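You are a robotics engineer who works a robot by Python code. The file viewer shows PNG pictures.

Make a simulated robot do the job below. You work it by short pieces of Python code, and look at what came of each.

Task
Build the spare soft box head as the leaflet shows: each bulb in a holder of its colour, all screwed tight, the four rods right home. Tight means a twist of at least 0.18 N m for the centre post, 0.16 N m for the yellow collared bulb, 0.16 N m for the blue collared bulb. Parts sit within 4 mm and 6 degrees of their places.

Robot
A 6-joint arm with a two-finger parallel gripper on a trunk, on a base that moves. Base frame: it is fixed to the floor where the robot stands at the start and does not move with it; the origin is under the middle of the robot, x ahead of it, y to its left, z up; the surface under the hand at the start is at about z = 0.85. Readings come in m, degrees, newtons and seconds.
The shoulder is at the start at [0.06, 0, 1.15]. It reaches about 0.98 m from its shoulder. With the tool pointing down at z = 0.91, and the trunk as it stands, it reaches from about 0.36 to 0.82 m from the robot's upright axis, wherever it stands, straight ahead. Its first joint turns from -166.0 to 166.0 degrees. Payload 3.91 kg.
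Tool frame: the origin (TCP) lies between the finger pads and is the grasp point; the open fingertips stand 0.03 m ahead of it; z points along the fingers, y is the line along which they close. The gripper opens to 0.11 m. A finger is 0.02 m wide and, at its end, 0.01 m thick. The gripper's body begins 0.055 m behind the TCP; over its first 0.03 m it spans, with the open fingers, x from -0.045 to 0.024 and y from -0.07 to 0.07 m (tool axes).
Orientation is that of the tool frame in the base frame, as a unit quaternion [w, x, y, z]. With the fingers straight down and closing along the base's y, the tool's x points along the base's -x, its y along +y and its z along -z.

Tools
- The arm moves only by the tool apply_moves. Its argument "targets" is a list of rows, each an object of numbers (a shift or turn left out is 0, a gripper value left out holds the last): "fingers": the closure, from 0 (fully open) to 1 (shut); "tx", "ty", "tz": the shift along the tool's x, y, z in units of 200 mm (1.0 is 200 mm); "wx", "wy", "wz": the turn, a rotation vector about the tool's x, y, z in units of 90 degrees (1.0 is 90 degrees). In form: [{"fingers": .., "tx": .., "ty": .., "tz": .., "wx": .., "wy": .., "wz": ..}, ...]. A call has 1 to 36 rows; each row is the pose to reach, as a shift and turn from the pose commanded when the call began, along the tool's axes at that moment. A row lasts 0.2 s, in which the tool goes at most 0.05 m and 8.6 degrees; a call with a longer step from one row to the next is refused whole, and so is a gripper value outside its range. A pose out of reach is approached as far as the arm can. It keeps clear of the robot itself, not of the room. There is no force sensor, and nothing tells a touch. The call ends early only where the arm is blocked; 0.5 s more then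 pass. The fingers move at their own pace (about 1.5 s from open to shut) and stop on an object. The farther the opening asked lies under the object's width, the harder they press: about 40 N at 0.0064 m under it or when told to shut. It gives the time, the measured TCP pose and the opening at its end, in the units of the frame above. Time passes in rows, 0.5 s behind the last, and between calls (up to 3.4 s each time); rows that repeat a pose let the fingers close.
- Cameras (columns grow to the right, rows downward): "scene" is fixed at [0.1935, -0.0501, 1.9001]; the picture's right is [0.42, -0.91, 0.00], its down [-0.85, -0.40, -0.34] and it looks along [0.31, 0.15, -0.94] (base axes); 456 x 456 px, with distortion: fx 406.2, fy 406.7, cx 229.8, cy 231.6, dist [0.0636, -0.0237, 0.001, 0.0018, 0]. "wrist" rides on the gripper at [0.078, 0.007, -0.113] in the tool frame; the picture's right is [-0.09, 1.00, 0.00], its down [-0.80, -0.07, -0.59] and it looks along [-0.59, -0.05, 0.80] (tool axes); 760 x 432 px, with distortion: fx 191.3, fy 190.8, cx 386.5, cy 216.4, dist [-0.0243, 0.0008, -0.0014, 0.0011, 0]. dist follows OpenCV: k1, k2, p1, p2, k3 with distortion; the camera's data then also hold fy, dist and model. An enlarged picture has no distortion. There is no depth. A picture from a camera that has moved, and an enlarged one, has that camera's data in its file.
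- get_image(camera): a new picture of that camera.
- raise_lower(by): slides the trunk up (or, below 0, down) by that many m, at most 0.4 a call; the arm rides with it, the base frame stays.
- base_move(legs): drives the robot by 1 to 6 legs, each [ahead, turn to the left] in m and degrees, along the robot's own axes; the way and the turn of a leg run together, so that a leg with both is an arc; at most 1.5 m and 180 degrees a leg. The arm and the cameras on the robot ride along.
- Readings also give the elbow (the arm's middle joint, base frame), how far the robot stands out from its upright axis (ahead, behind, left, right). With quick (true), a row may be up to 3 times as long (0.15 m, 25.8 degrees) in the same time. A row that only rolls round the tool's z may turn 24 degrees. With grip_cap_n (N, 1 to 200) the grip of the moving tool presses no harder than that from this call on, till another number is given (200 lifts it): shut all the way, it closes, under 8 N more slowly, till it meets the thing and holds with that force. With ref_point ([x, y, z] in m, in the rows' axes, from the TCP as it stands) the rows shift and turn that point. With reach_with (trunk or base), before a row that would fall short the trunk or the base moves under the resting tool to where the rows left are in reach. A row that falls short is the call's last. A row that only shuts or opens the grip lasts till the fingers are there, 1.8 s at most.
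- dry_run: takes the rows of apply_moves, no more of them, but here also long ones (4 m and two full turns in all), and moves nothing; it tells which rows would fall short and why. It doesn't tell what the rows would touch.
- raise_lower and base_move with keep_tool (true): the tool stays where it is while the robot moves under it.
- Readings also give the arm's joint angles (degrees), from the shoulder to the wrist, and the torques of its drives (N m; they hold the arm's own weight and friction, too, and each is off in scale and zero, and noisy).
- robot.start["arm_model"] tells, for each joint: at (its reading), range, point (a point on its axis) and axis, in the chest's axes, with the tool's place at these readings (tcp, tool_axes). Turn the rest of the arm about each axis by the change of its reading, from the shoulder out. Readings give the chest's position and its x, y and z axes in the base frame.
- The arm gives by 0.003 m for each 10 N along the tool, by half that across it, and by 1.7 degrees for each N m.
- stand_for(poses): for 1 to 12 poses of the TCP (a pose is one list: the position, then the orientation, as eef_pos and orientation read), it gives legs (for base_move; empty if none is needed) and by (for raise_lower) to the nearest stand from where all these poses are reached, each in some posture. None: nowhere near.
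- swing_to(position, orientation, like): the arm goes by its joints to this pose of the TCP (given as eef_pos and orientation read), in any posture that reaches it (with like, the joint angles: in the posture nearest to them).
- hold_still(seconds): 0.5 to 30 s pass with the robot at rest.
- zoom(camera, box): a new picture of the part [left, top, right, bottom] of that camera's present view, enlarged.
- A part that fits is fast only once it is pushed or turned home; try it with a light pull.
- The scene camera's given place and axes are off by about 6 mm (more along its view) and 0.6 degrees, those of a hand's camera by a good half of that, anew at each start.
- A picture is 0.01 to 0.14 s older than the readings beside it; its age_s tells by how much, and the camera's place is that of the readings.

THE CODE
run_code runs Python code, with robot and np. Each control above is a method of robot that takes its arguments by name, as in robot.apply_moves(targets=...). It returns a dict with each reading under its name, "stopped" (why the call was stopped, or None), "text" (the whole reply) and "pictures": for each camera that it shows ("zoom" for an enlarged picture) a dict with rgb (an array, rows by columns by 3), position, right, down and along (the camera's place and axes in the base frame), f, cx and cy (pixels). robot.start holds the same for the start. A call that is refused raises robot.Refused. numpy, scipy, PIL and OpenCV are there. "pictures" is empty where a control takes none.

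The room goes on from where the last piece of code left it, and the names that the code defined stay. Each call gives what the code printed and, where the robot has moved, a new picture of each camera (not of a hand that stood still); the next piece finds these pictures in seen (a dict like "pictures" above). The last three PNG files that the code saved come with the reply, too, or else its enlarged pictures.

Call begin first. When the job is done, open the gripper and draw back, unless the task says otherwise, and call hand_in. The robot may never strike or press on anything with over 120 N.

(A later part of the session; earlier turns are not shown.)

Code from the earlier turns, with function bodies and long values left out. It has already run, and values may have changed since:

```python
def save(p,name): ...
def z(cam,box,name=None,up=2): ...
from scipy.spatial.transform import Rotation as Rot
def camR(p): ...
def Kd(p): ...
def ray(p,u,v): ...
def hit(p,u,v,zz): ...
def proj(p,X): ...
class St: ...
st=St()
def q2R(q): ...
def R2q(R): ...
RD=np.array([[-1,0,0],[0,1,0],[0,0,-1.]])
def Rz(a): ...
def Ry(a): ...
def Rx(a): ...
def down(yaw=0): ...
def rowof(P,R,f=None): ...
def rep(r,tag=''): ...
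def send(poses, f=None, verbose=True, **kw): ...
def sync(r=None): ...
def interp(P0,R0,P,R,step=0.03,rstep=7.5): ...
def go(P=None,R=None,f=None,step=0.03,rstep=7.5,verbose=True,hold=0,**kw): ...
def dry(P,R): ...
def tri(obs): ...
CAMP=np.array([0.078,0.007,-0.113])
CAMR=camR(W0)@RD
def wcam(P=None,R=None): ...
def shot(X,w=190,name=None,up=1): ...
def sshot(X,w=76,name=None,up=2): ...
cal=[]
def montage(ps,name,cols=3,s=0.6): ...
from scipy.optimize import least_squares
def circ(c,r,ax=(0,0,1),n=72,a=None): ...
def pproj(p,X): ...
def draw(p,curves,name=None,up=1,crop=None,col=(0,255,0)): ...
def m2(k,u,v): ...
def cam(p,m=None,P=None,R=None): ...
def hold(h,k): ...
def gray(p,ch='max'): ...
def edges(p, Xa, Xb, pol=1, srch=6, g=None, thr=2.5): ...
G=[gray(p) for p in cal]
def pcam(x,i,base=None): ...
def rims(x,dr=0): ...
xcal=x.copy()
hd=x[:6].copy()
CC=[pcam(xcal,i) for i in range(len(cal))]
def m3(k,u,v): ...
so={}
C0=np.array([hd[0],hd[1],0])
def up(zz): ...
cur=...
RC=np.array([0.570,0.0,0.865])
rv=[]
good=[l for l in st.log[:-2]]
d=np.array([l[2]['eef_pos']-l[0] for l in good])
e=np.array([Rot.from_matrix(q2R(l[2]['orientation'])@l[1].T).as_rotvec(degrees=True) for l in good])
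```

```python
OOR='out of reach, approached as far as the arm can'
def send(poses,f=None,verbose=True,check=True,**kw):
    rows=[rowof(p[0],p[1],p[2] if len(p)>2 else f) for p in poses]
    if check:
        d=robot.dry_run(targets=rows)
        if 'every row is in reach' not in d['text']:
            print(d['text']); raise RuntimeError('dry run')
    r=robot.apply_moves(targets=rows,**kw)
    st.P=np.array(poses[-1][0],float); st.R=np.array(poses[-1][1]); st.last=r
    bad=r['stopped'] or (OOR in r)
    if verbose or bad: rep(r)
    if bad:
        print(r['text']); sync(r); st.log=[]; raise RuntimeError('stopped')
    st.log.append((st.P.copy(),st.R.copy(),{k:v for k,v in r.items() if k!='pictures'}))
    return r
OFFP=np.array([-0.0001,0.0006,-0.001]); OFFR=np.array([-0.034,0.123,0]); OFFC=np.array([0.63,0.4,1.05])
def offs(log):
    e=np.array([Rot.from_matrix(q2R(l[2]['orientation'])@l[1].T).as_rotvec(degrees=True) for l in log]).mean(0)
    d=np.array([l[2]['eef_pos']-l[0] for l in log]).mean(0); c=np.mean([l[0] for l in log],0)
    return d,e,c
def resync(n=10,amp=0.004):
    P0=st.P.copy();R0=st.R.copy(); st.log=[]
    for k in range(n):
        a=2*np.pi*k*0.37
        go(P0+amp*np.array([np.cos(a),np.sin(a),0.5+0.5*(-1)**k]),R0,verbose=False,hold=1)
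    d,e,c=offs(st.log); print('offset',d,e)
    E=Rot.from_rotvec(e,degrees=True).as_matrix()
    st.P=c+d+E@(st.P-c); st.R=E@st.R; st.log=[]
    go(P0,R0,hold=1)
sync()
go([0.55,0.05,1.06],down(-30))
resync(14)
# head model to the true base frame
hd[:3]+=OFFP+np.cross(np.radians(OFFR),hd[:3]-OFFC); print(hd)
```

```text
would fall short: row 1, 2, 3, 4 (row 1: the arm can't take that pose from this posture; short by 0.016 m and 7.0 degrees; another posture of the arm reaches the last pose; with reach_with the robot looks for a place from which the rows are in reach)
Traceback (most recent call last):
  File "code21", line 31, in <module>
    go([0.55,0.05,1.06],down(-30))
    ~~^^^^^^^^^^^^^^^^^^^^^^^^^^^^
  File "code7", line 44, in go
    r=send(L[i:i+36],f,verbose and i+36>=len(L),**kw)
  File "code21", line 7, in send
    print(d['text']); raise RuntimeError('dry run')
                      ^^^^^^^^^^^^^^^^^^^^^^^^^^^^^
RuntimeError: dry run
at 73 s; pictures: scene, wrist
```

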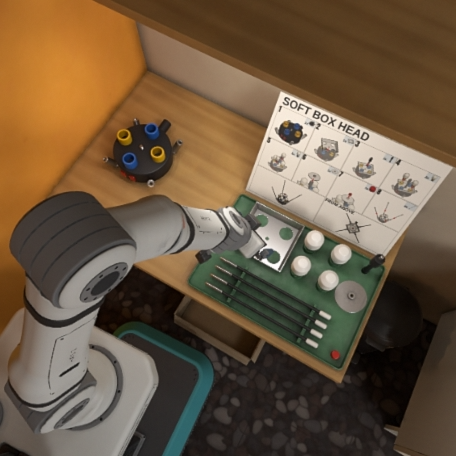

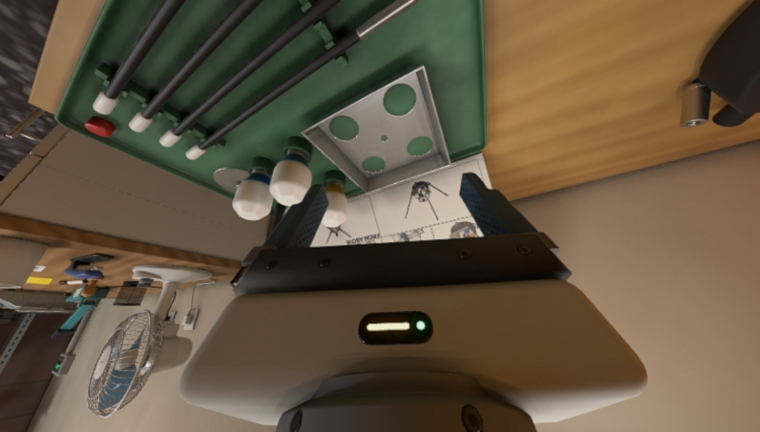

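```python
AM=robot.start['arm_model']
def chest(r=None):
    r=r or st.last
    return np.array(r['chest position']),np.array(r['chest axes']).T
st.chP=np.array([0.0055,0.2140,1.1496]); st.chR=Rz(-0.625)
def fk(q,full=False):
    R=np.eye(3);t=np.zeros(3);pts=[]
    for i in range(7):
        ax=np.array(AM['axis'][i]);pt=np.array(AM['point'][i]); pts.append(R@pt+t)
        if np.linalg.norm(ax)<0.5: continue
        Ri=Rot.from_rotvec(ax/np.linalg.norm(ax)*(q[i]-AM['at'][i]),degrees=True).as_matrix()
        t=R@(pt-Ri@pt)+t; R=R@Ri
    P=st.chP+st.chR@(R@np.array(AM['tcp'])+t); Rr=st.chR@R@Rot.from_matrix(np.array(AM['tool_axes']).T).as_matrix()
    if full: return P,Rr,[st.chP+st.chR@p for p in pts]
    return P,Rr
IDX=[0,1,3,4,5,6]
def ik(P,R,q0=None):
    q0=np.array(st.last['joint angles'] if q0 is None else q0,float)
    def res(x):
        q=q0.copy();q[IDX]=x;p,r=fk(q); return np.r_[(p-P)*1000,Rot.from_matrix(r@R.T).as_rotvec(degrees=True)*5,(x-q0[IDX])*1e-3]
    s=least_squares(res,q0[IDX]); q=q0.copy();q[IDX]=s.x; return q,np.linalg.norm(s.fun[:6])
print(np.array(good[-1][2]['chest axes']), fk(good[-1][2]['joint angles'])[0],good[-1][0])
q0=np.array(st.last['joint angles'],float); print(fk(q0)[0],st.P)
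qa=q0+[0,-2,0,-8,8,14,-6]; qb=np.array([18,28,0,105,0,47,12.])
path=[q0+(qa-q0)*k/4 for k in range(1,5)]+[qa+(qb-qa)*k/14 for k in range(1,15)]
P0,R0=fk(q0); L=[]
for q in path:
    p,r=fk(q); L.append((st.P+st.R@R0.T@(p-P0),st.R@R0.T@r)); print(L[-1][0],L[-1][1][:,2])
print(robot.dry_run(targets=[rowof(*p) for p in L])['text'])
```

```text
[[ 0.9999 -0.0109 -0.0002]
 [ 0.0109  0.9999  0.0002]
 [ 0.0002 -0.0002  1.    ]] [0.5594 0.07   1.0201] [0.56 0.07 1.02]
[0.5176 0.0336 1.0071] [0.5181 0.0343 1.0072]
[0.528  0.0174 1.0211] [ 0.419  -0.2372 -0.8765]
[0.5365 0.0013 1.0359] [ 0.4154 -0.298  -0.8595]
[ 0.5436 -0.0139  1.0514] [ 0.4069 -0.3551 -0.8416]
[ 0.5494 -0.028   1.0675] [ 0.3939 -0.408  -0.8236]
[ 0.5493 -0.032   1.0676] [ 0.3618 -0.4228 -0.8309]
[ 0.5487 -0.0345  1.0672] [ 0.3273 -0.4311 -0.8408]
[ 0.5478 -0.0356  1.0664] [ 0.2913 -0.4327 -0.8532]
[ 0.5467 -0.0352  1.0651] [ 0.2545 -0.4272 -0.8676]
[ 0.5455 -0.0332  1.0635] [ 0.2178 -0.4145 -0.8836]
[ 0.5445 -0.0297  1.0617] [ 0.182  -0.3945 -0.9007]
[ 0.5438 -0.0247  1.0598] [ 0.1477 -0.3672 -0.9183]
[ 0.5435 -0.0181  1.058 ] [ 0.1157 -0.3328 -0.9359]
[ 0.5437 -0.0101  1.0563] [ 0.0866 -0.2916 -0.9526]
[ 0.5446 -0.0006  1.0549] [ 0.0609 -0.2439 -0.9679]
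[0.5462 0.0101 1.054 ] [ 0.0391 -0.1902 -0.981 ]
[0.5487 0.022  1.0537] [ 0.0216 -0.131  -0.9911]
[0.552  0.0349 1.0542] [ 0.0085 -0.067  -0.9977]
[0.5562 0.0488 1.0555] [ 0.0001  0.0011 -1.    ]
every row is in reach
at 73 s; pictures: scene, wrist
```

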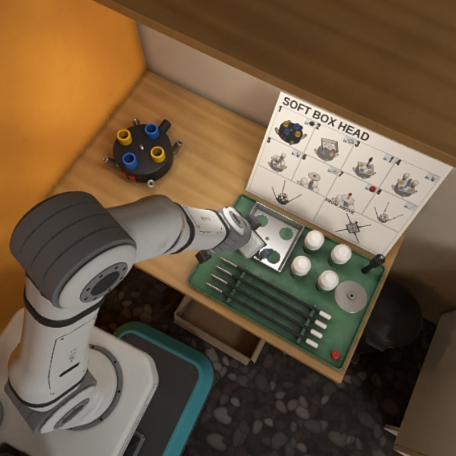

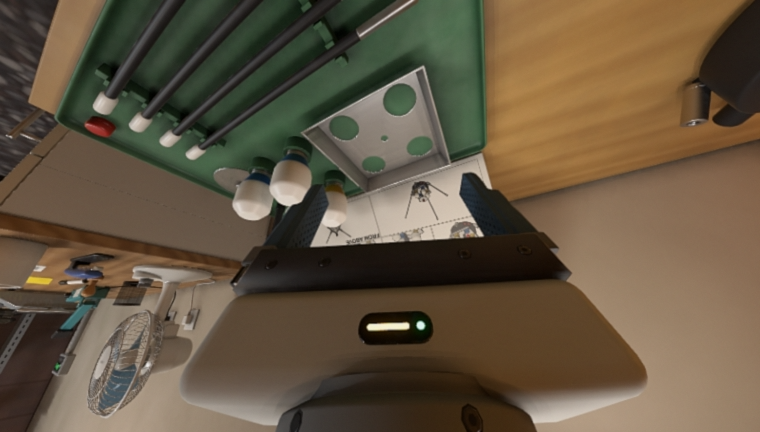

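```python
send(L)
go([0.55,0.05,1.06],down(0))
resync(14)
hd[:3]+=OFFP+np.cross(np.radians(OFFR),hd[:3]-OFFC); print(hd)
g=np.array([fk(l[2]['joint angles'])[0]-l[0] for l in good]); print('fk vs cmd',g.mean(0),g.std(0))
for p in rv[:3]:
    p['cP']=p['cP']+OFFP+np.cross(np.radians(OFFR),p['cP']-OFFC); p['cR']=Rot.from_rotvec(OFFR,degrees=True).as_matrix()@p['cR']
RV=[cam(p) for p in rv[:3]]
print('centre',tri([(RV[0],396,223),(RV[1],1165-760,215),(RV[2],404,638-434)]))
print('top corners')
print(tri([(RV[0],219,65),(RV[1],993-760,279),(RV[2],287,761-434)]))
print(tri([(RV[0],566,60),(RV[1],1104-760,11),(RV[2],242,523-434)]))
print(tri([(RV[0],523,359),(RV[1],1363-760,179),(RV[2],600,517-434)]))
print(tri([(RV[0],274,361),(RV[1],1206-760,374),(RV[2],513,756-434)]))
print('floor corners')
print(tri([(RV[0],257,86),(RV[1],1023-760,256),(RV[2],303,725-434)]))
print(tri([(RV[0],534,81),(RV[1],1115-760,38),(RV[2],273,527-434)]))
print(tri([(RV[0],502,329),(RV[1],1326-760,171),(RV[2],556,522-434)]))
print(tri([(RV[0],294,332),(RV[1],1200-760,338),(RV[2],497,721-434)]))
```

```text
t=77.1 P [0.5567 0.048  1.0554] dP mm [ 0.5 -0.8 -0.1] dR [-0.03  0.12 -0.09] w 0.1099 
   q [17.9, 28.2, 0.0, 104.8, -0.1, 47.1, 12.1] tau [0.7, -19.16, 0.4, -7.03, -0.02, -0.02, 0.17] 
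 t=78.5 P [0.5493 0.0486 1.0592] dP mm [-0.7 -1.4 -0.8] dR [-0.    0.34 -0.23] w 0.1099 
   q [18.1, 27.0, 0.0, 106.0, 0.0, 47.3, -18.5] tau [0.09, -19.23, 0.52, -7.07, -0.05, 0.01, 0.19] 
offset [ 0.0002 -0.0008 -0.0005] [-0.      0.1883 -0.3438]
 t=89.2 P [0.5497 0.0513 1.0596] dP mm [-0.3  1.3 -0.4] dR [0.11 0.34 0.11] w 0.1099 
   q [17.9, 27.0, 0.0, 106.0, 0.0, 47.3, -18.6] tau [0.28, -19.42, 0.49, -6.75, 0.06, -0.1, 0.09] 
[ 0.6526  0.4237  0.9368 -4.0078  0.0553  0.0136]
fk vs cmd [-0.0005  0.0007 -0.0009] [0.0012 0.0008 0.0008]
centre (array([0.5774, 0.0017, 0.8562]), array([2. , 1.2, 0.9]))
top corners
(array([ 0.4987, -0.0673,  0.8794]), array([2.5, 2. , 0.6]))
(array([0.5096, 0.0804, 0.8798]), array([2.6, 1.4, 1.3]))
(array([0.6553, 0.0705, 0.8825]), array([2.3, 1. , 1.5]))
(array([ 0.6462, -0.0783,  0.8787]), array([2.2, 1.3, 1.6]))
floor corners
(array([ 0.5092, -0.0589,  0.8559]), array([3.2, 1.9, 1.3]))
(array([0.5179, 0.0709, 0.8638]), array([3.1, 0.5, 2.6]))
(array([0.6442, 0.0616, 0.8638]), array([2.2, 1.2, 1.9]))
(array([ 0.6383, -0.068 ,  0.8562]), array([1.6, 1.4, 1.5]))
at 89 s; pictures: scene, wrist
```

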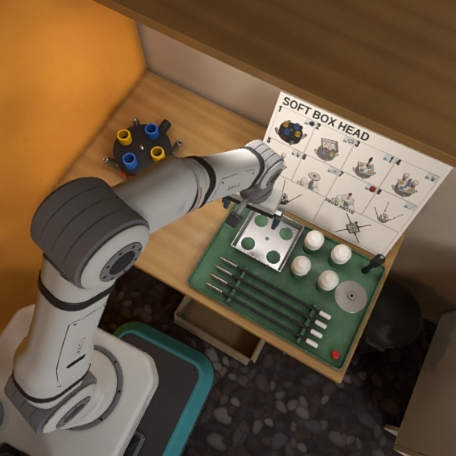

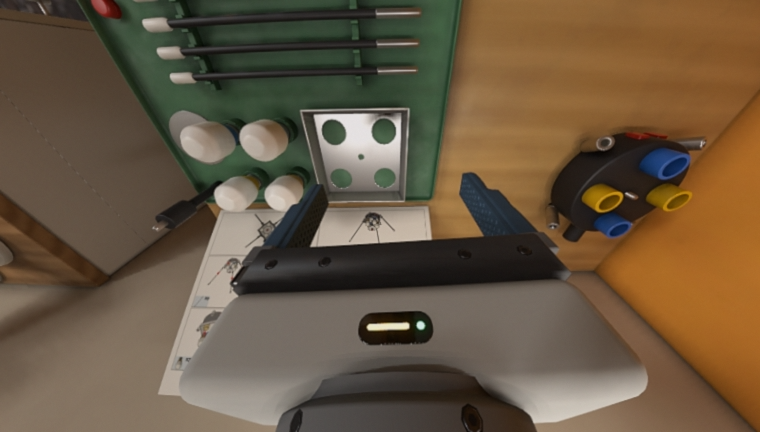

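```python
rows=[]
x=xcal
for i,p in enumerate(cal):
    d=x[12+6*i:18+6*i]; Pt=p['cP']+d[:3]; Rt=Rot.from_rotvec(d[3:],degrees=True).as_matrix()@p['cR']
    def head_in(P,R): # where the head would be put by this pose source, minus truth
        h=Rt.T@(np.array([x[0],x[1],x[2]])-Pt); return (P+R@h-x[:3])*1000
    Rc=camR(p).T@CAMR; Pc=p['position']-Rc@CAMP
    rows.append([head_in(p['cP'],p['cR']),head_in(np.array(p['read']['eef_pos']),q2R(p['read']['orientation'])),head_in(Pc,Rc),head_in(*fk(p['read']['joint angles']))])
rows=np.array(rows); print('mean',rows.mean(0)); print('std',rows.std(0)); print('avg of all',rows.mean(1).std(0),'avg 3',rows[:,1:].mean(1).std(0), 'cmd+cam',rows[:,[0,2]].mean(1).std(0))
for p in rv[:3]:
    Rc=camR(p).T@CAMR; Pc=p['position']-Rc@CAMP
    print((Pc-p['cP'])*1000,(p['read']['eef_pos']-p['cP'])*1000,(fk(p['read']['joint angles'])[0]-p['cP'])*1000)
```

```text
mean [[ 0.025   0.0048 -0.0029]
 [-0.5869  0.7507 -1.2575]
 [-1.0784  1.7877 -1.3953]
 [-0.9817  0.9033 -0.8966]]
std [[0.6473 0.6375 0.582 ]
 [0.7261 0.5379 0.6424]
 [0.5768 0.4132 0.5242]
 [0.5452 0.3613 0.3853]]
avg of all [0.2842 0.2696 0.2623] avg 3 [0.333  0.2995 0.361 ] cmd+cam [0.4202 0.3485 0.2939]
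[ 4.3345 -0.3812 -1.8854] [ 4.2429 -1.3881 -1.5602] [ 3.87   -1.1436 -1.54  ]
[0.0014 1.2624 0.2381] [ 0.7429 -0.0881  1.1302] [-0.6088 -0.2     0.6391]
[-0.5626  1.6484 -0.0031] [ 0.9644 -0.6822  0.1539] [-0.411  -0.5387  0.7969]
at 89 s; pictures: none, as the robot has not moved
```

```python
def srcs(p):
    Rc=camR(p).T@CAMR; Rc=Rot.from_matrix(Rc).as_matrix(); Pc=p['position']-Rc@CAMP
    return [(np.array(p['read']['eef_pos']),q2R(p['read']['orientation'])),(Pc,Rc),fk(p['read']['joint angles'])]
allp=cal+rv
OF=[None,None,None]
for j in (1,2):
    A=[];b=[];A2=[];b2=[]
    for p in allp:
        s=srcs(p); A.append(np.c_[np.eye(3),s[0][1]]); b.append(s[j][0]-s[0][0]); b2.append(Rot.from_matrix(s[j][1]@s[0][1].T).as_rotvec(degrees=True))
    A=np.vstack(A); lam=np.eye(6)*0.7
    sp=np.linalg.lstsq(np.vstack([A,lam]),np.r_[np.concatenate(b),np.zeros(6)],rcond=None)[0]
    sr=np.linalg.lstsq(np.vstack([A,lam]),np.r_[np.concatenate(b2),np.zeros(6)],rcond=None)[0]
    print(j,sp*1000,sr,(np.concatenate(b)-A@sp).std()*1000,(np.concatenate(b2)-A@sr).std()); OF[j]=(sp,sr)
def fuse(p):
    s=srcs(p); Ps=[s[0][0]];Rs=[s[0][1]]
    for j in (1,2):
        A=np.c_[np.eye(3),s[0][1]]; Ps.append(s[j][0]-A@OF[j][0]); Rs.append(Rot.from_rotvec(-A@OF[j][1],degrees=True).as_matrix()@s[j][1])
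    return np.average(Ps,0,weights=[.8,1,1.2]),Rot.from_matrix(Rs).mean().as_matrix()
for p in allp: p['cP0'],p['cR0']=p['cP'],p['cR']; p['cP'],p['cR']=fuse(p)
def shot(X,w=190,name=None,up=1):
    u,v=proj(wcam(),X)[0]; h=w*432/760
    l=min(max(u-w/2,0),760-w); t=min(max(v-h/2,0),432-h)
    p=dict(z('wrist',[float(l),float(t),float(l+w),float(t+h)],name,up))
    p['read']={k:v for k,v in st.last.items() if k!='pictures'}
    p['cP0'],p['cR0']=st.P.copy(),st.R.copy(); p['cP'],p['cR']=fuse(p)
    st.est=(p['cP'],p['cR'])
    return cam(p)|{'raw':p}
x=xcal.copy(); x[:3]=hd[:3]; x[12:]=0
for it,sr in enumerate([5,3]):
    E=[]
    for i in range(len(cal)):
        q=pcam(x,i) if it else CC[i]; xx=x if it else xcal
        e=[edges(q,a,b,1,sr,G[i]) for a,b in zip(rims(xx),rims(xx,0.001))]
        E.append([np.concatenate([t[j] for t in e]) for j in range(3)])
    def res(x):
        X=np.concatenate(rims(x)); o=[]
        for i,(uv,n,ok) in enumerate(E):
            r=((pproj(pcam(x,i),X)-uv)*n).sum(1)[ok]; o.append(np.sign(r)*np.sqrt(np.log1p((r/0.7)**2))*0.5)
        d=x[12:].reshape(-1,6)
        return np.concatenate(o+[x[6:9]/0.004,x[9:12]/0.4,(d[:,:3]/0.0003).ravel(),(d[:,3:]/0.06).ravel()])
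    s=least_squares(res,x,x_scale=np.r_[[.001]*3,1,.001,.001,([.001]*3+[.3]*3)*(len(cal)+1)],max_nfev=15); x=s.x
    print(x[:12],np.sqrt(np.mean(s.fun**2)))
print(x[12:].reshape(-1,6).std(0))
xcal=x.copy(); st.mount=x[6:12].copy(); hd=x[:6].copy(); CC=[pcam(xcal,i) for i in range(len(cal))]
RV=[cam(p) for p in rv]
print('centre',tri([(RV[0],396,223),(RV[1],1165-760,215),(RV[2],404,638-434),(RV[3],1179-760,642-434)]))
for o in [[(219,65),(993,279),(287,761),(958,628)],[(566,60),(1104,11),(242,523),(1283,445)],[(523,359),(1363,179),(600,517),(1355,714)],[(274,361),(1206,374),(513,756),(1133,787)],
  [(257,86),(1023,256),(303,725),(1002,610)],[(294,332),(1200,338),(497,721),(1138,748)]]:
    print(tri([(RV[k],u-760*(k%2),v-434*(k//2)) for k,(u,v) in enumerate(o)]))
```

```text
1 [-0.4996  1.0746  0.0708  0.2741 -0.0931  0.2348] [ 0.0248 -0.0059  0.0021 -0.0007 -0.0142  0.0095] 0.7932706810545282 0.08636542012546082
2 [-0.4713  0.1532  0.1982 -0.0852 -0.1723 -0.0669] [ 0.0093  0.0106 -0.0009  0.0068  0.0059  0.0036] 0.6560104968519629 0.08009496580312463
[ 0.6523  0.424   0.9353 -4.0207  0.0548  0.0135 -0.0017 -0.0047  0.0036  0.1388 -0.2384 -0.0269] 0.13469443045342716
[ 0.6523  0.424   0.9353 -4.0206  0.0548  0.0135 -0.0017 -0.0047  0.0036  0.1348 -0.2372 -0.0281] 0.13377112038224437
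[0.0002 0.0002 0.0002 0.0101 0.0188 0.0163]
centre (array([0.5783, 0.0015, 0.8563]), array([0.5, 0.4, 0.3, 0.2]))
(array([ 0.5007, -0.066 ,  0.8799]), array([0.4, 0.2, 0.4, 0.1]))
(array([0.5115, 0.0794, 0.8793]), array([0.5, 0.3, 0.1, 0.2]))
(array([0.6558, 0.069 , 0.8811]), array([0.5, 0.1, 0.5, 0.7]))
(array([ 0.6459, -0.077 ,  0.8789]), array([0.5, 0.7, 0.9, 0.3]))
(array([ 0.5118, -0.0556,  0.861 ]), array([1.7, 0.7, 1.1, 1.7]))
(array([ 0.6384, -0.0671,  0.8561]), array([1. , 1.4, 1. , 0.6]))
at 89 s; pictures: none, as the robot has not moved
```

```python
def rholes(y,dr=0): 
    return [circ([y[0]+y[4]*np.cos(np.radians(y[3]+45+90*k)),y[1]+y[4]*np.sin(np.radians(y[3]+45+90*k)),y[2]],y[5]+dr,n=48) for k in range(4)]
def fitcurves(cams,fn,y0,scale,pol=1,srs=(8,4,2.5),prior=None,gs=None,verbose=True,thr=2.5):
    y=np.array(y0,float); scale=np.array(scale,float); gs=gs or [gray(c) for c in cams]
    for sr in srs:
        E=[]
        for c,g in zip(cams,gs):
            e=[edges(c,a,b,pl,sr,g,thr) for a,b,pl in zip(fn(y),fn(y,0.0005),pol if hasattr(pol,'__len__') else [pol]*99)]
            E.append([np.concatenate([t[j] for t in e]) for j in range(3)])
        def res(y):
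            X=np.concatenate(fn(y)); o=[]
            for c,(uv,n,ok) in zip(cams,E):
                r=((pproj(c,X)-uv)*n).sum(1)[ok]; o.append(np.sign(r)*np.sqrt(np.log1p((r/1.0)**2))*0.5)
            if prior is not None: o.append((y-y0)/np.array(prior))
            return np.concatenate(o)
        s=least_squares(res,y,x_scale=scale,max_nfev=30); y=s.x
    if verbose: print('fit',y,'rms %.2f'%np.sqrt(np.mean(s.fun**2)),'n',len(s.fun))
    return y
yr=fitcurves(RV[:4],rholes,[0.5783,0.0015,0.8563,-4.2,0.055,0.0195],[.001,.001,.001,1,.001,.001])
def loc(X): return Rz(-yr[3])@(X-[yr[0],yr[1],0])
for k,L in [(0,[(257,86),(534,81),(502,329),(294,332)]),(1,[(1023-760,256),(1115-760,38),(1326-760,171),(1200-760,338)]),(2,[(303,725-434),(497,721-434)]),(3,[(1138-760,748-434)])]:
    print(k,[loc(hit(RV[k],u,v,yr[2])) for u,v in L])
def sq(y,h,zz,n=30):
    t=np.linspace(-h,h,n); L=np.vstack([np.c_[t,t*0+h],np.c_[t,t*0-h],np.c_[t*0+h,t],np.c_[t*0-h,t]])
    return np.c_[L,np.zeros(len(L))]@Rz(y[3]).T+[y[0],y[1],zz]
montage([draw(c,rholes(yr)+[sq(yr,0.0728,0.8798),sq(yr,0.064,yr[2])]) for c in RV[:4]],'a.png',2,1)
```

```text
fit [ 0.5785  0.0012  0.8557 -4.1199  0.0547  0.019 ] rms 0.29 n 768
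0 [array([-0.0633, -0.0641,  0.8557]), array([-0.0635,  0.0657,  0.8557]), array([0.065 , 0.0643, 0.8557]), array([ 0.0655, -0.0647,  0.8557])]
1 [array([-0.063 , -0.0637,  0.8557]), array([-0.0647,  0.0644,  0.8557]), array([0.0643, 0.0648, 0.8557]), array([ 0.0637, -0.0627,  0.8557])]
2 [array([-0.063 , -0.0652,  0.8557]), array([ 0.0653, -0.0655,  0.8557])]
3 [array([ 0.0644, -0.0634,  0.8557])]
at 89 s; pictures: a.png
```

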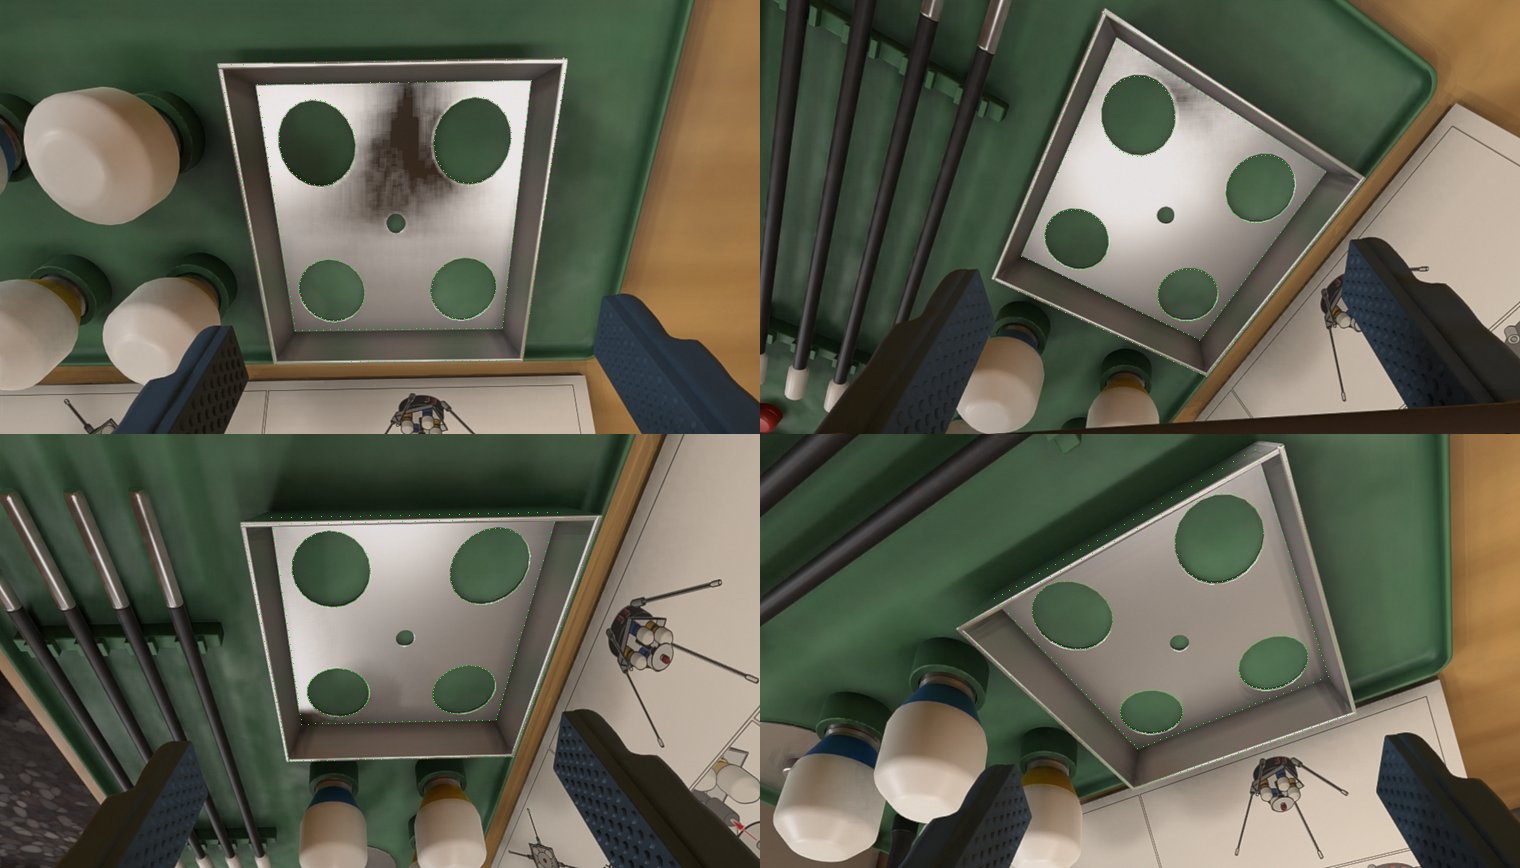

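```python
def F(w): return float(np.clip(1-w/0.11,0,1))
def est():
    p=shot(st.P+st.R[:,2]*0.03,190); return p['cP'],p['cR']
def err(P,R,e=None):
    e=e or est(); return (e[0]-P)*1000,Rot.from_matrix(e[1]@R.T).as_rotvec(degrees=True)
a=18.5
Rg=Rz(yr[3])@Ry(-a)@down(-90)
top=np.array([yr[0],yr[1],0])+Rz(yr[3])@np.array([-0.0728,0,0.8798])
Pg=top+Rg[:,2]*(0.017-0.030)
print(Pg,ik(Pg,Rg),ik(Pg+[0,0,0.12],Rg))
go([0.52,0.02,1.02],down(-94),f=F(0.018),rstep=8)
go(Pg-Rg[:,2]*0.035,Rg,step=0.02,rstep=4,hold=2)
print(err(st.P,st.R))
p=shot(Pg+Rg[:,2]*0.02,190,'a.png')
sshot(Pg,76,'b.png');
```

```text
[0.5018 0.0068 0.8921] (array([ 27.8971,  39.923 ,   0.    , 124.2611,  98.5206,   7.6113, -31.8692]), np.float64(0.0002941519868209233)) (array([ 27.8943,  23.7042,   0.    , 124.4182,  27.1617,  16.6784,  40.5545]), np.float64(3.306433336597927e-05))
 t=91.9 P [0.5206 0.0216 1.0205] dP mm [0.6 1.6 0.5] dR [-0.01 -0.16 -0.13] w 0.0186 
   q [22.3, 28.7, 0.0, 110.9, -0.1, 40.4, 71.3] tau [0.45, -18.5, 0.51, -6.27, 0.02, -0.18, 0.18] 
 t=93.8 P [0.4918 0.0058 0.9238] dP mm [ 1.1 -1.8 -1.5] dR [-0.16 -0.39 -0.01] w 0.0186 
   q [28.7, 34.7, 0.0, 126.7, 80.1, 8.0, -14.1] tau [-0.09, -18.97, 0.25, -4.38, 0.03, 0.04, 0.2] 
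(array([ 0.9483, -1.133 , -1.1201]), array([-0.125 , -0.3528,  0.0161]))
at 94 s; pictures: scene, wrist, a.png, b.png
```

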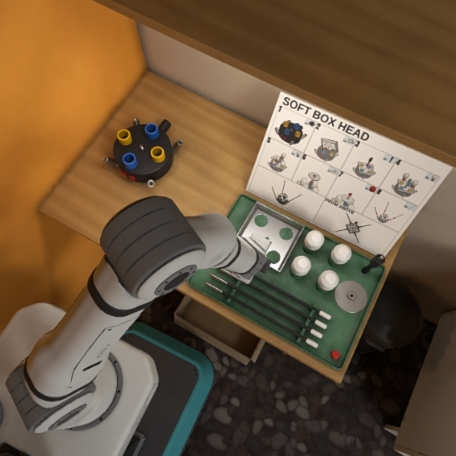

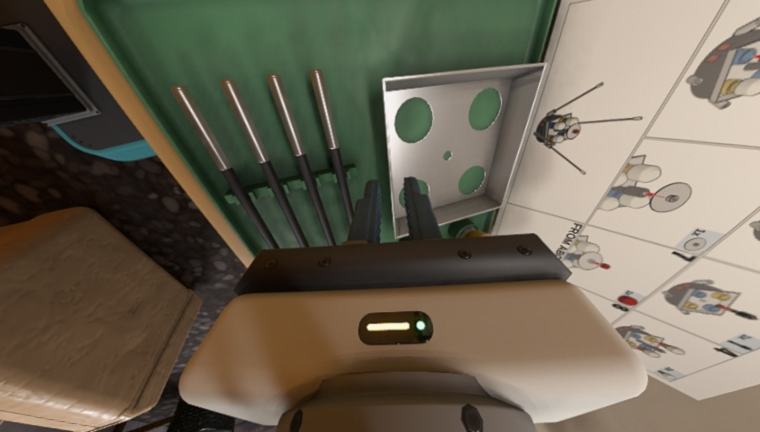

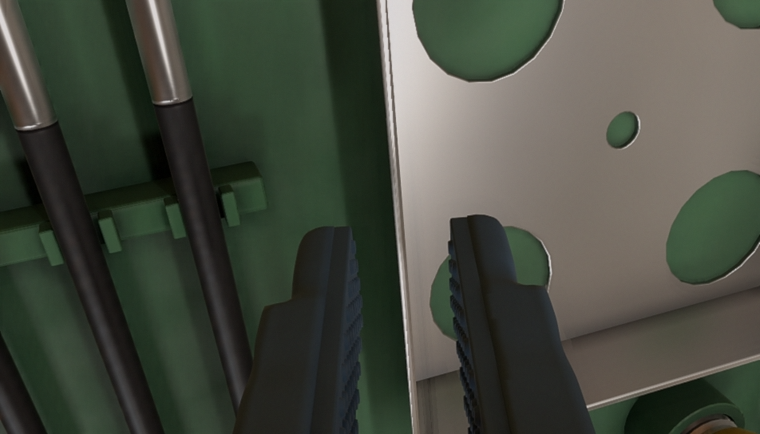

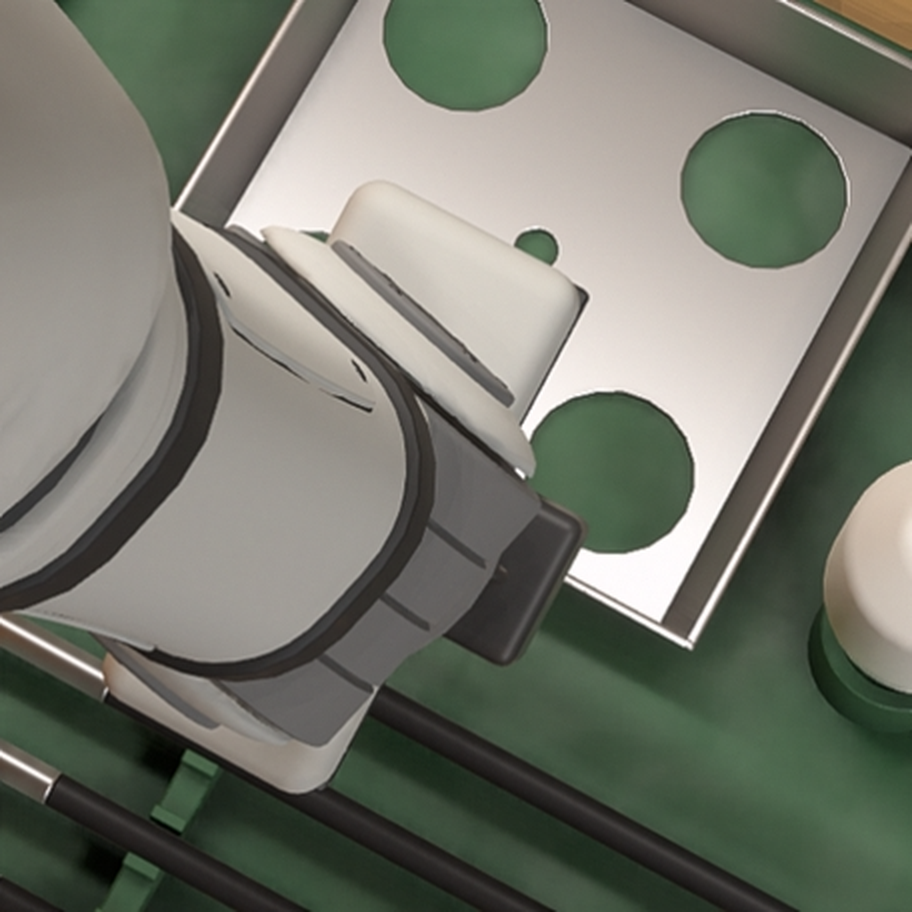

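```python
go(Pg+np.array([-0.0005,0,0.0005]),Rg,step=0.008,hold=2)
print(err(Pg,Rg))
p=shot(Pg+Rg[:,2]*0.02,190,'a.png')
```

```text
t=95.4 P [0.5018 0.0058 0.8921] dP mm [ 0.5 -1.  -0.5] dR [-0.16 -0.39 -0.01] w 0.0186 
   q [28.0, 39.7, 0.0, 124.7, 101.8, 7.8, -35.4] tau [0.12, -19.66, 0.09, -3.53, -0.04, 0.09, 0.16] 
(array([-0.1551, -0.1564,  0.5399]), array([-0.1456, -0.3252,  0.0547]))
at 95 s; pictures: scene, wrist, a.png
```

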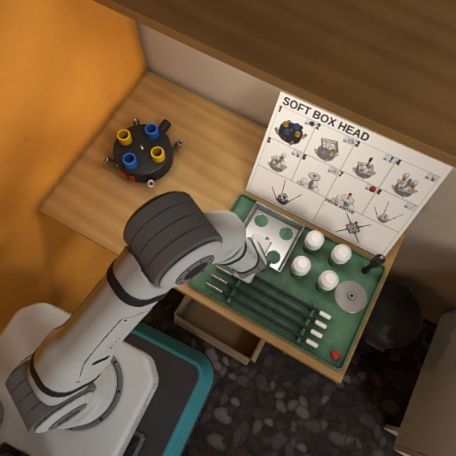

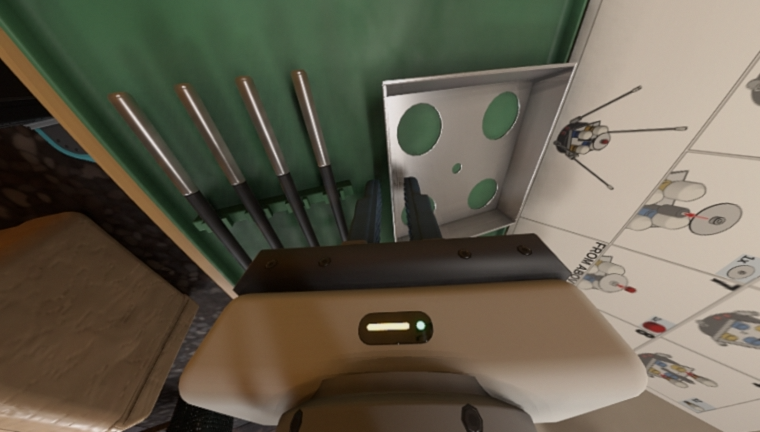

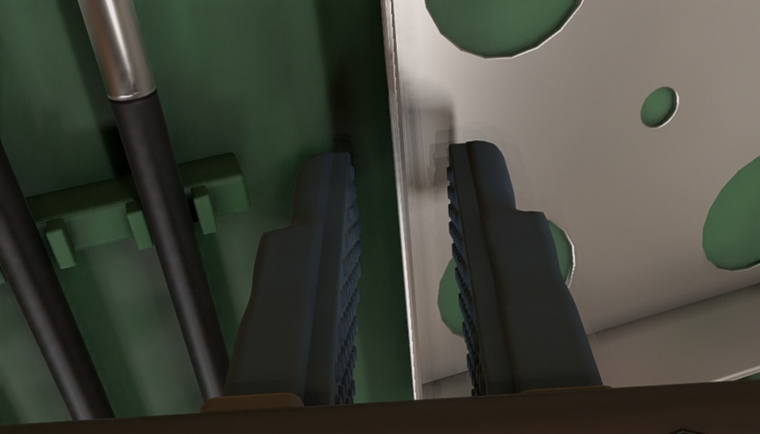

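```python
def grip(f,cap=None,n=2,verbose=True):
    kw={} if cap is None else dict(grip_cap_n=cap)
    return send([(st.P,st.R,f)]*n,verbose=verbose,check=False,**kw)
grip(1.0,n=4)
pg=shot(np.array([yr[0],yr[1],yr[2]]),280,'a.png')
go(st.P+[0,0,0.03],step=0.008,hold=1)
pl=shot(np.array([yr[0],yr[1],yr[2]+0.03]),280,'b.png')
```

```text
t=96.8 P [0.501  0.0055 0.8941] dP mm [-0.3 -1.3  1.5] dR [-0.16 -0.39 -0.01] w 0.0012 
   q [28.0, 39.6, 0.0, 124.7, 100.8, 7.8, -34.3] tau [-0.21, -18.97, 0.33, -2.71, 0.09, 0.09, 0.11] 
 t=99.0 P [0.5016 0.0065 0.922 ] dP mm [ 0.3 -0.3 -0.6] dR [-0.14 -0.06 -0.09] w 0.0012 
   q [27.9, 35.5, 0.0, 124.9, 71.2, 7.9, -4.3] tau [0.04, -20.22, 0.09, -4.59, 0.0, -0.02, 0.17]
at 99 s; pictures: scene, wrist, a.png, b.png
```

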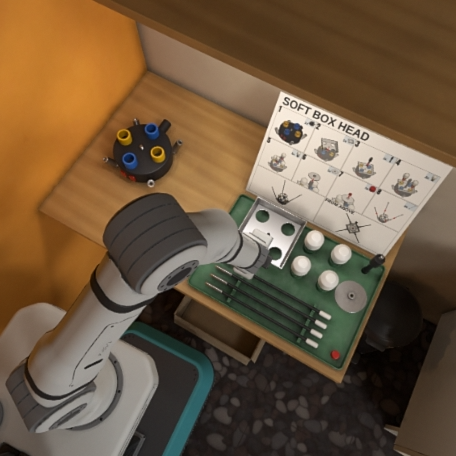

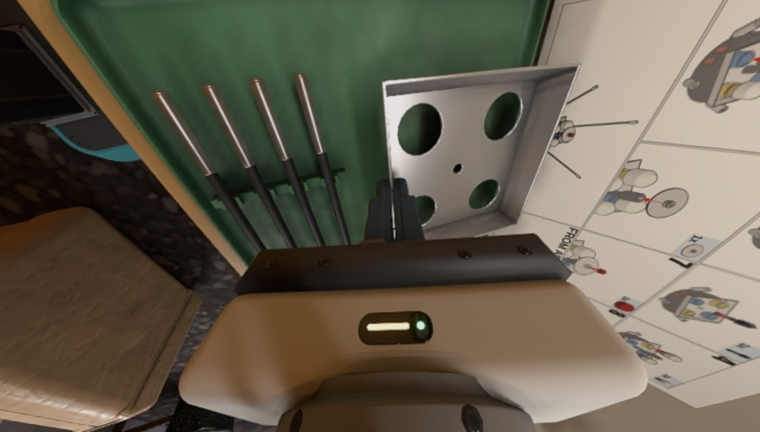

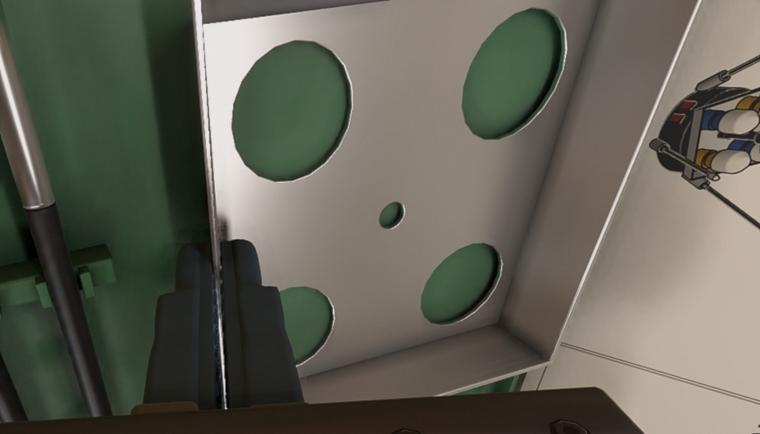

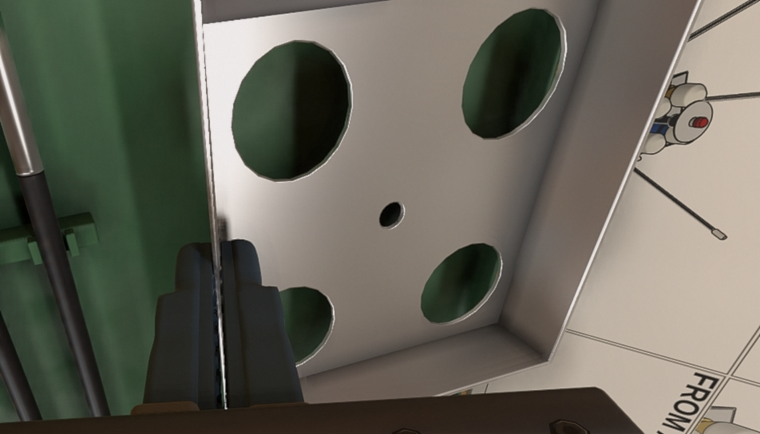

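```python
def rh6(y,dr=0):
    R=Rot.from_rotvec(y[3:6],degrees=True).as_matrix()@Rz(yr[3])
    L=[circ([0.0548*np.cos(np.radians(45+90*k)),0.0548*np.sin(np.radians(45+90*k)),0],0.019+dr,n=48) for k in (0,1,3)]+[circ([0,0,0],0.005+dr,n=24)]
    return [c@R.T+y[:3] for c in L]
y6=fitcurves([pl],rh6,[yr[0],yr[1],yr[2]+0.031,0,0,0],[.001]*3+[1]*3,srs=(12,6,3))
draw(pl,rh6(y6),'a.png')
Rr=Rot.from_rotvec(y6[3:6],degrees=True).as_matrix()@Rz(yr[3])
objP=pl['cR'].T@(y6[:3]-pl['cP']); objR=pl['cR'].T@Rr
def tool_for(Po,Ro):
    R=Ro@objR.T; return np.array(Po)-R@objP,R
Pt,Rt=tool_for([hd[0],hd[1],0.975],Rz(hd[3]+45)); print(Pt,ik(Pt,Rt))
go(st.P+[-0.01,0,0.09],step=0.015)
go([0.53,0.2,1.02],Rz(20)@st.R,step=0.025)
go(Pt,Rt,step=0.025,hold=2)
print(err(Pt,Rt))
```

```text
fit [ 0.5798  0.001   0.8854 -0.0893 -0.8959 -0.1062] rms 0.35 n 168
[0.5943 0.3731 1.0136] (array([-14.5257,  30.6072,   0.    , 110.8498,  19.7315,  23.9232,  45.7805]), np.float64(6.838553287553339e-05))
 t=101.3 P [0.4904 0.0083 1.0132] dP mm [-0.9  1.5  0.6] dR [-0.14 -0.06 -0.09] w 0.0012 
   q [28.4, 22.5, 0.0, 126.3, 28.4, 16.2, 38.7] tau [-0.25, -16.9, 0.27, -6.03, 0.27, -0.55, 0.1] 
 t=103.4 P [0.5298 0.1992 1.0192] dP mm [-0.2 -0.8 -0.8] dR [-0.36 -0.04  0.04] w 0.0012 
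   q [3.6, 20.9, 0.0, 127.6, 23.2, 15.2, 48.3] tau [0.41, -17.16, 0.43, -6.1, 0.16, -0.46, 0.18] 
 t=105.6 P [0.5945 0.3769 1.0141] dP mm [0.2 3.8 0.5] dR [-0.23 -0.37  0.2 ] w 0.0012 
   q [-15.0, 30.7, 0.0, 110.9, 19.2, 23.5, 46.3] tau [0.59, -21.23, 0.26, -6.78, 0.26, -0.59, 0.14] 
(array([ 0.2237,  3.2549, -0.6699]), array([-0.255 , -0.297 ,  0.2829]))
at 106 s; pictures: scene, wrist, a.png
```

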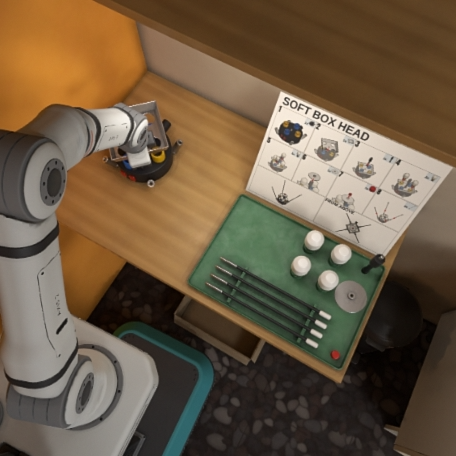

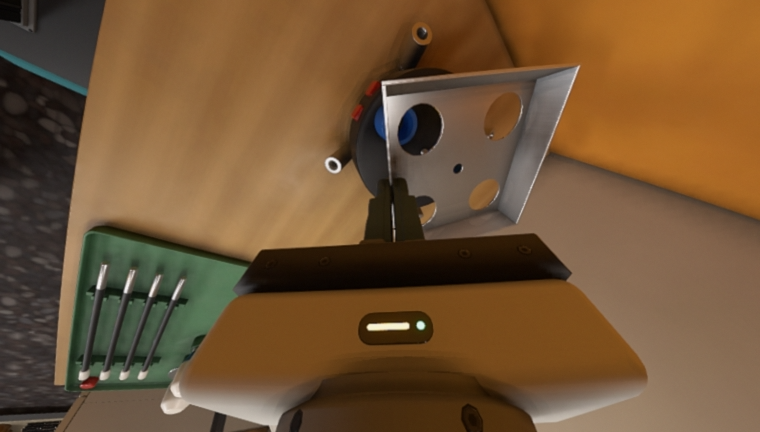

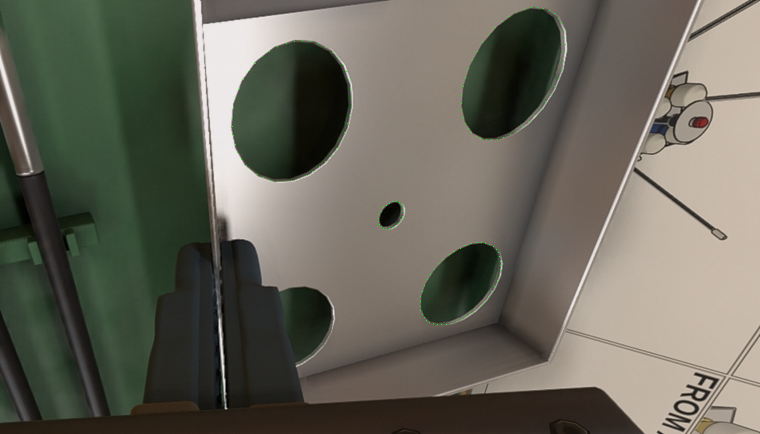

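```python
st.bP=np.zeros(3); st.bR=np.zeros(3)
def goto(P,R,step=0.01,rstep=4,hold=1,**kw):
    return go(np.array(P)-st.bP,Rot.from_rotvec(-st.bR,degrees=True).as_matrix()@R,step=step,rstep=rstep,hold=hold,**kw)
def servo(P,R,tol=0.45,n=3,step=0.01,gain=0.9,**kw):
    for k in range(n+1):
        goto(P,R,step=step,verbose=False,**kw)
        e,w=err(np.array(P),R); print('  err',np.round(e,2),np.round(w,2))
        if (np.linalg.norm(e)<tol*1.3 and np.linalg.norm(w)<0.25) or k==n: break
        st.bP=st.bP+gain*e/1000; st.bR=st.bR+gain*w
    return e
Pt,Rt=tool_for([hd[0],hd[1],0.942],Rz(hd[3]+45))
servo(Pt,Rt,step=0.006)
p=shot([hd[0],hd[1],0.94],280)
draw(p,rims(hd)+rims(hd,0.0042),'a.png')
sshot([hd[0],hd[1],0.93],76,'b.png');
```

```text
err [-0.55  0.55  1.63] [-0.19 -0.4   0.28]
  err [-0.14  0.2  -1.13] [ 0.02  0.26 -0.01]
  err [ 0.68 -1.69  0.01] [0.04 0.25 0.01]
  err [-0.84  0.64  0.19] [ 0.08 -0.04  0.  ]
at 109 s; pictures: scene, wrist, a.png, b.png
```

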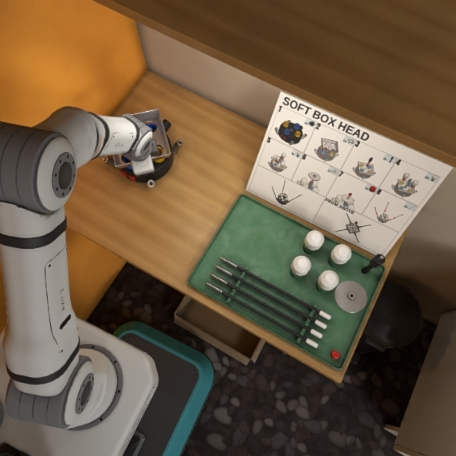

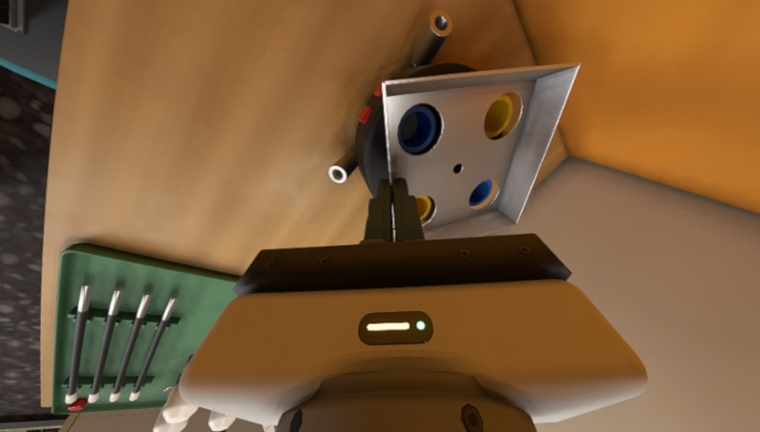

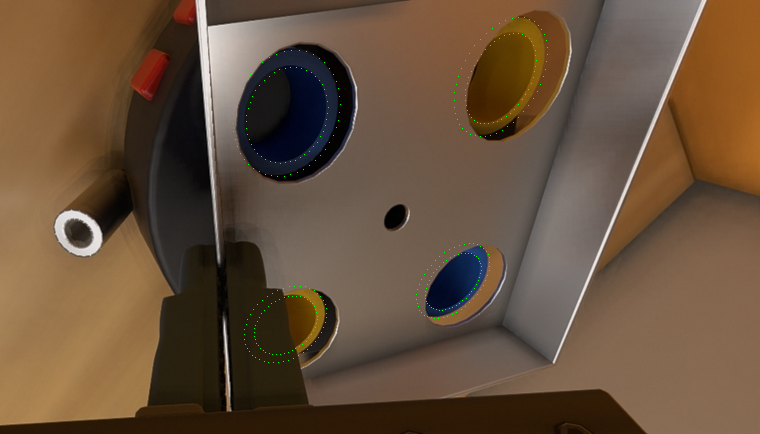

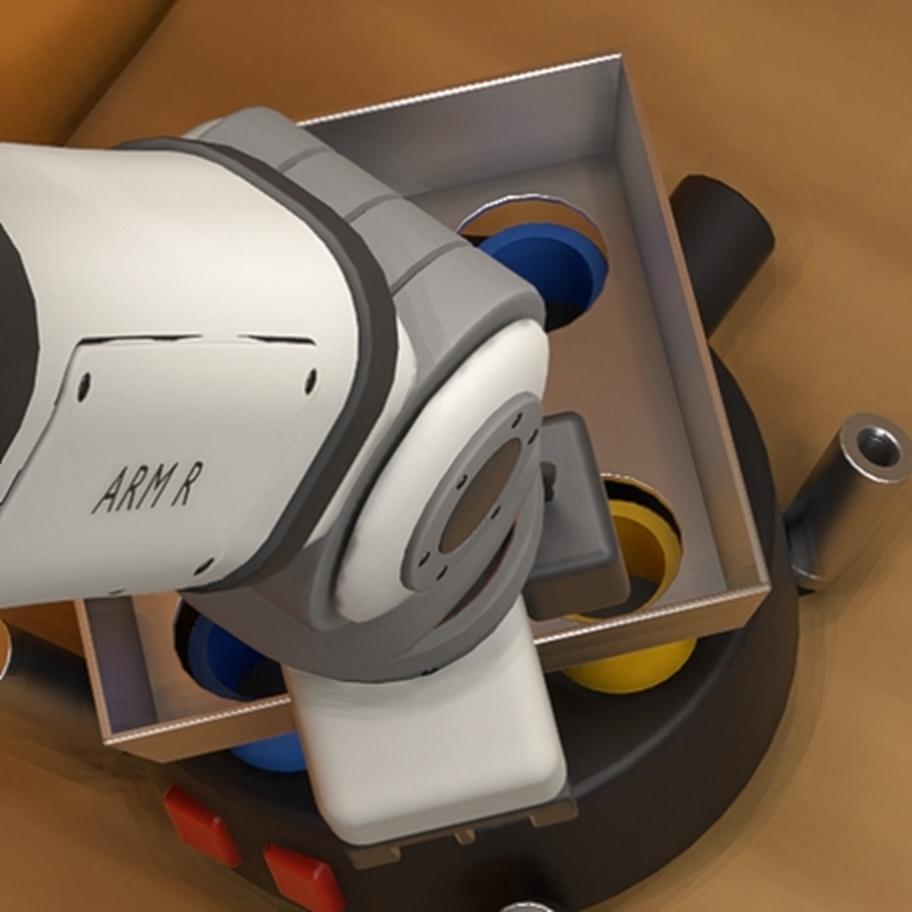

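```python
def place_step(zz,n=4):
    Pt,Rt=tool_for([hd[0],hd[1],zz],Rz(hd[3]+45))
    goto(Pt,Rt,step=0.002,hold=2); print(err(Pt,Rt))
st.bP*=0.5; st.bR*=0.7; print(st.bP,st.bR)
place_step(0.9375)
p=shot([hd[0],hd[1],0.935],280,'a.png')
```

```text
[-0.     -0.0004  0.0002] [-0.0743  0.0634  0.1732]
 t=109.8 P [0.5947 0.3731 0.9764] dP mm [ 0.4 -0.5  0.6] dR [0.02 0.08 0.19] w 0.0012 
   q [-14.5, 34.5, 0.0, 111.5, 24.4, 19.6, 40.8] tau [0.15, -21.59, 0.29, -6.24, 0.11, -0.4, 0.17] 
(array([0.2036, 0.3789, 0.6343]), array([ 0.0981, -0.0637,  0.0126]))
at 110 s; pictures: scene, wrist, a.png
```

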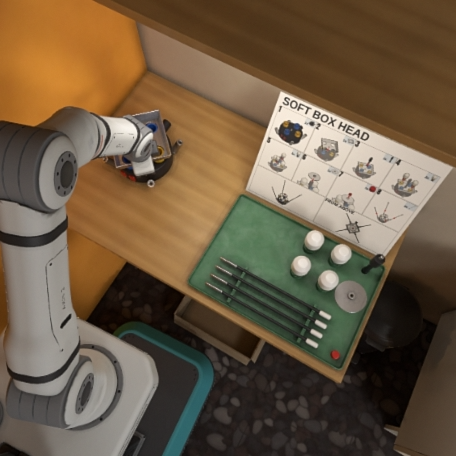

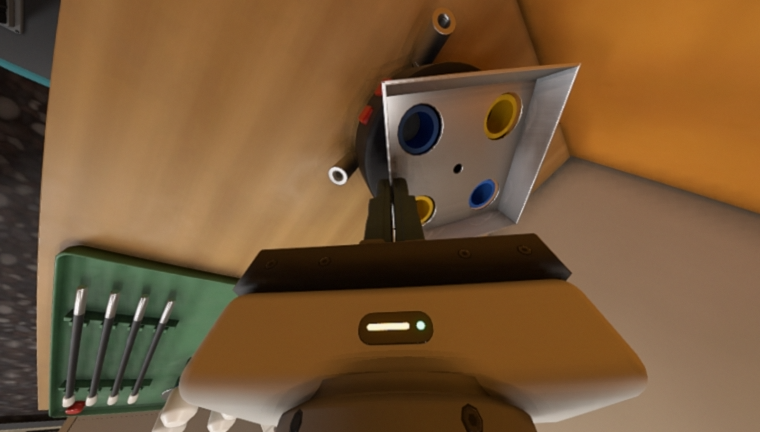

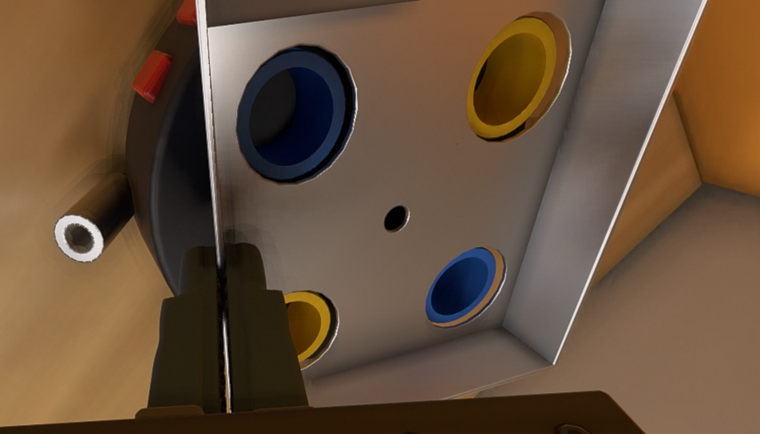

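```python
place_step(0.931)
p=shot([hd[0],hd[1],0.935],280,'a.png')
```

```text
t=111.1 P [0.593  0.3739 0.9704] dP mm [-1.3  0.3  1.1] dR [0.07 0.2  0.1 ] w 0.0012 
   q [-14.6, 35.2, 0.0, 111.7, 25.3, 18.9, 39.9] tau [0.27, -21.84, 0.25, -6.47, 0.18, -0.44, 0.15] 
(array([-0.9396,  0.9707,  0.1868]), array([0.1345, 0.0142, 0.0141]))
at 111 s; pictures: scene, wrist, a.png
```

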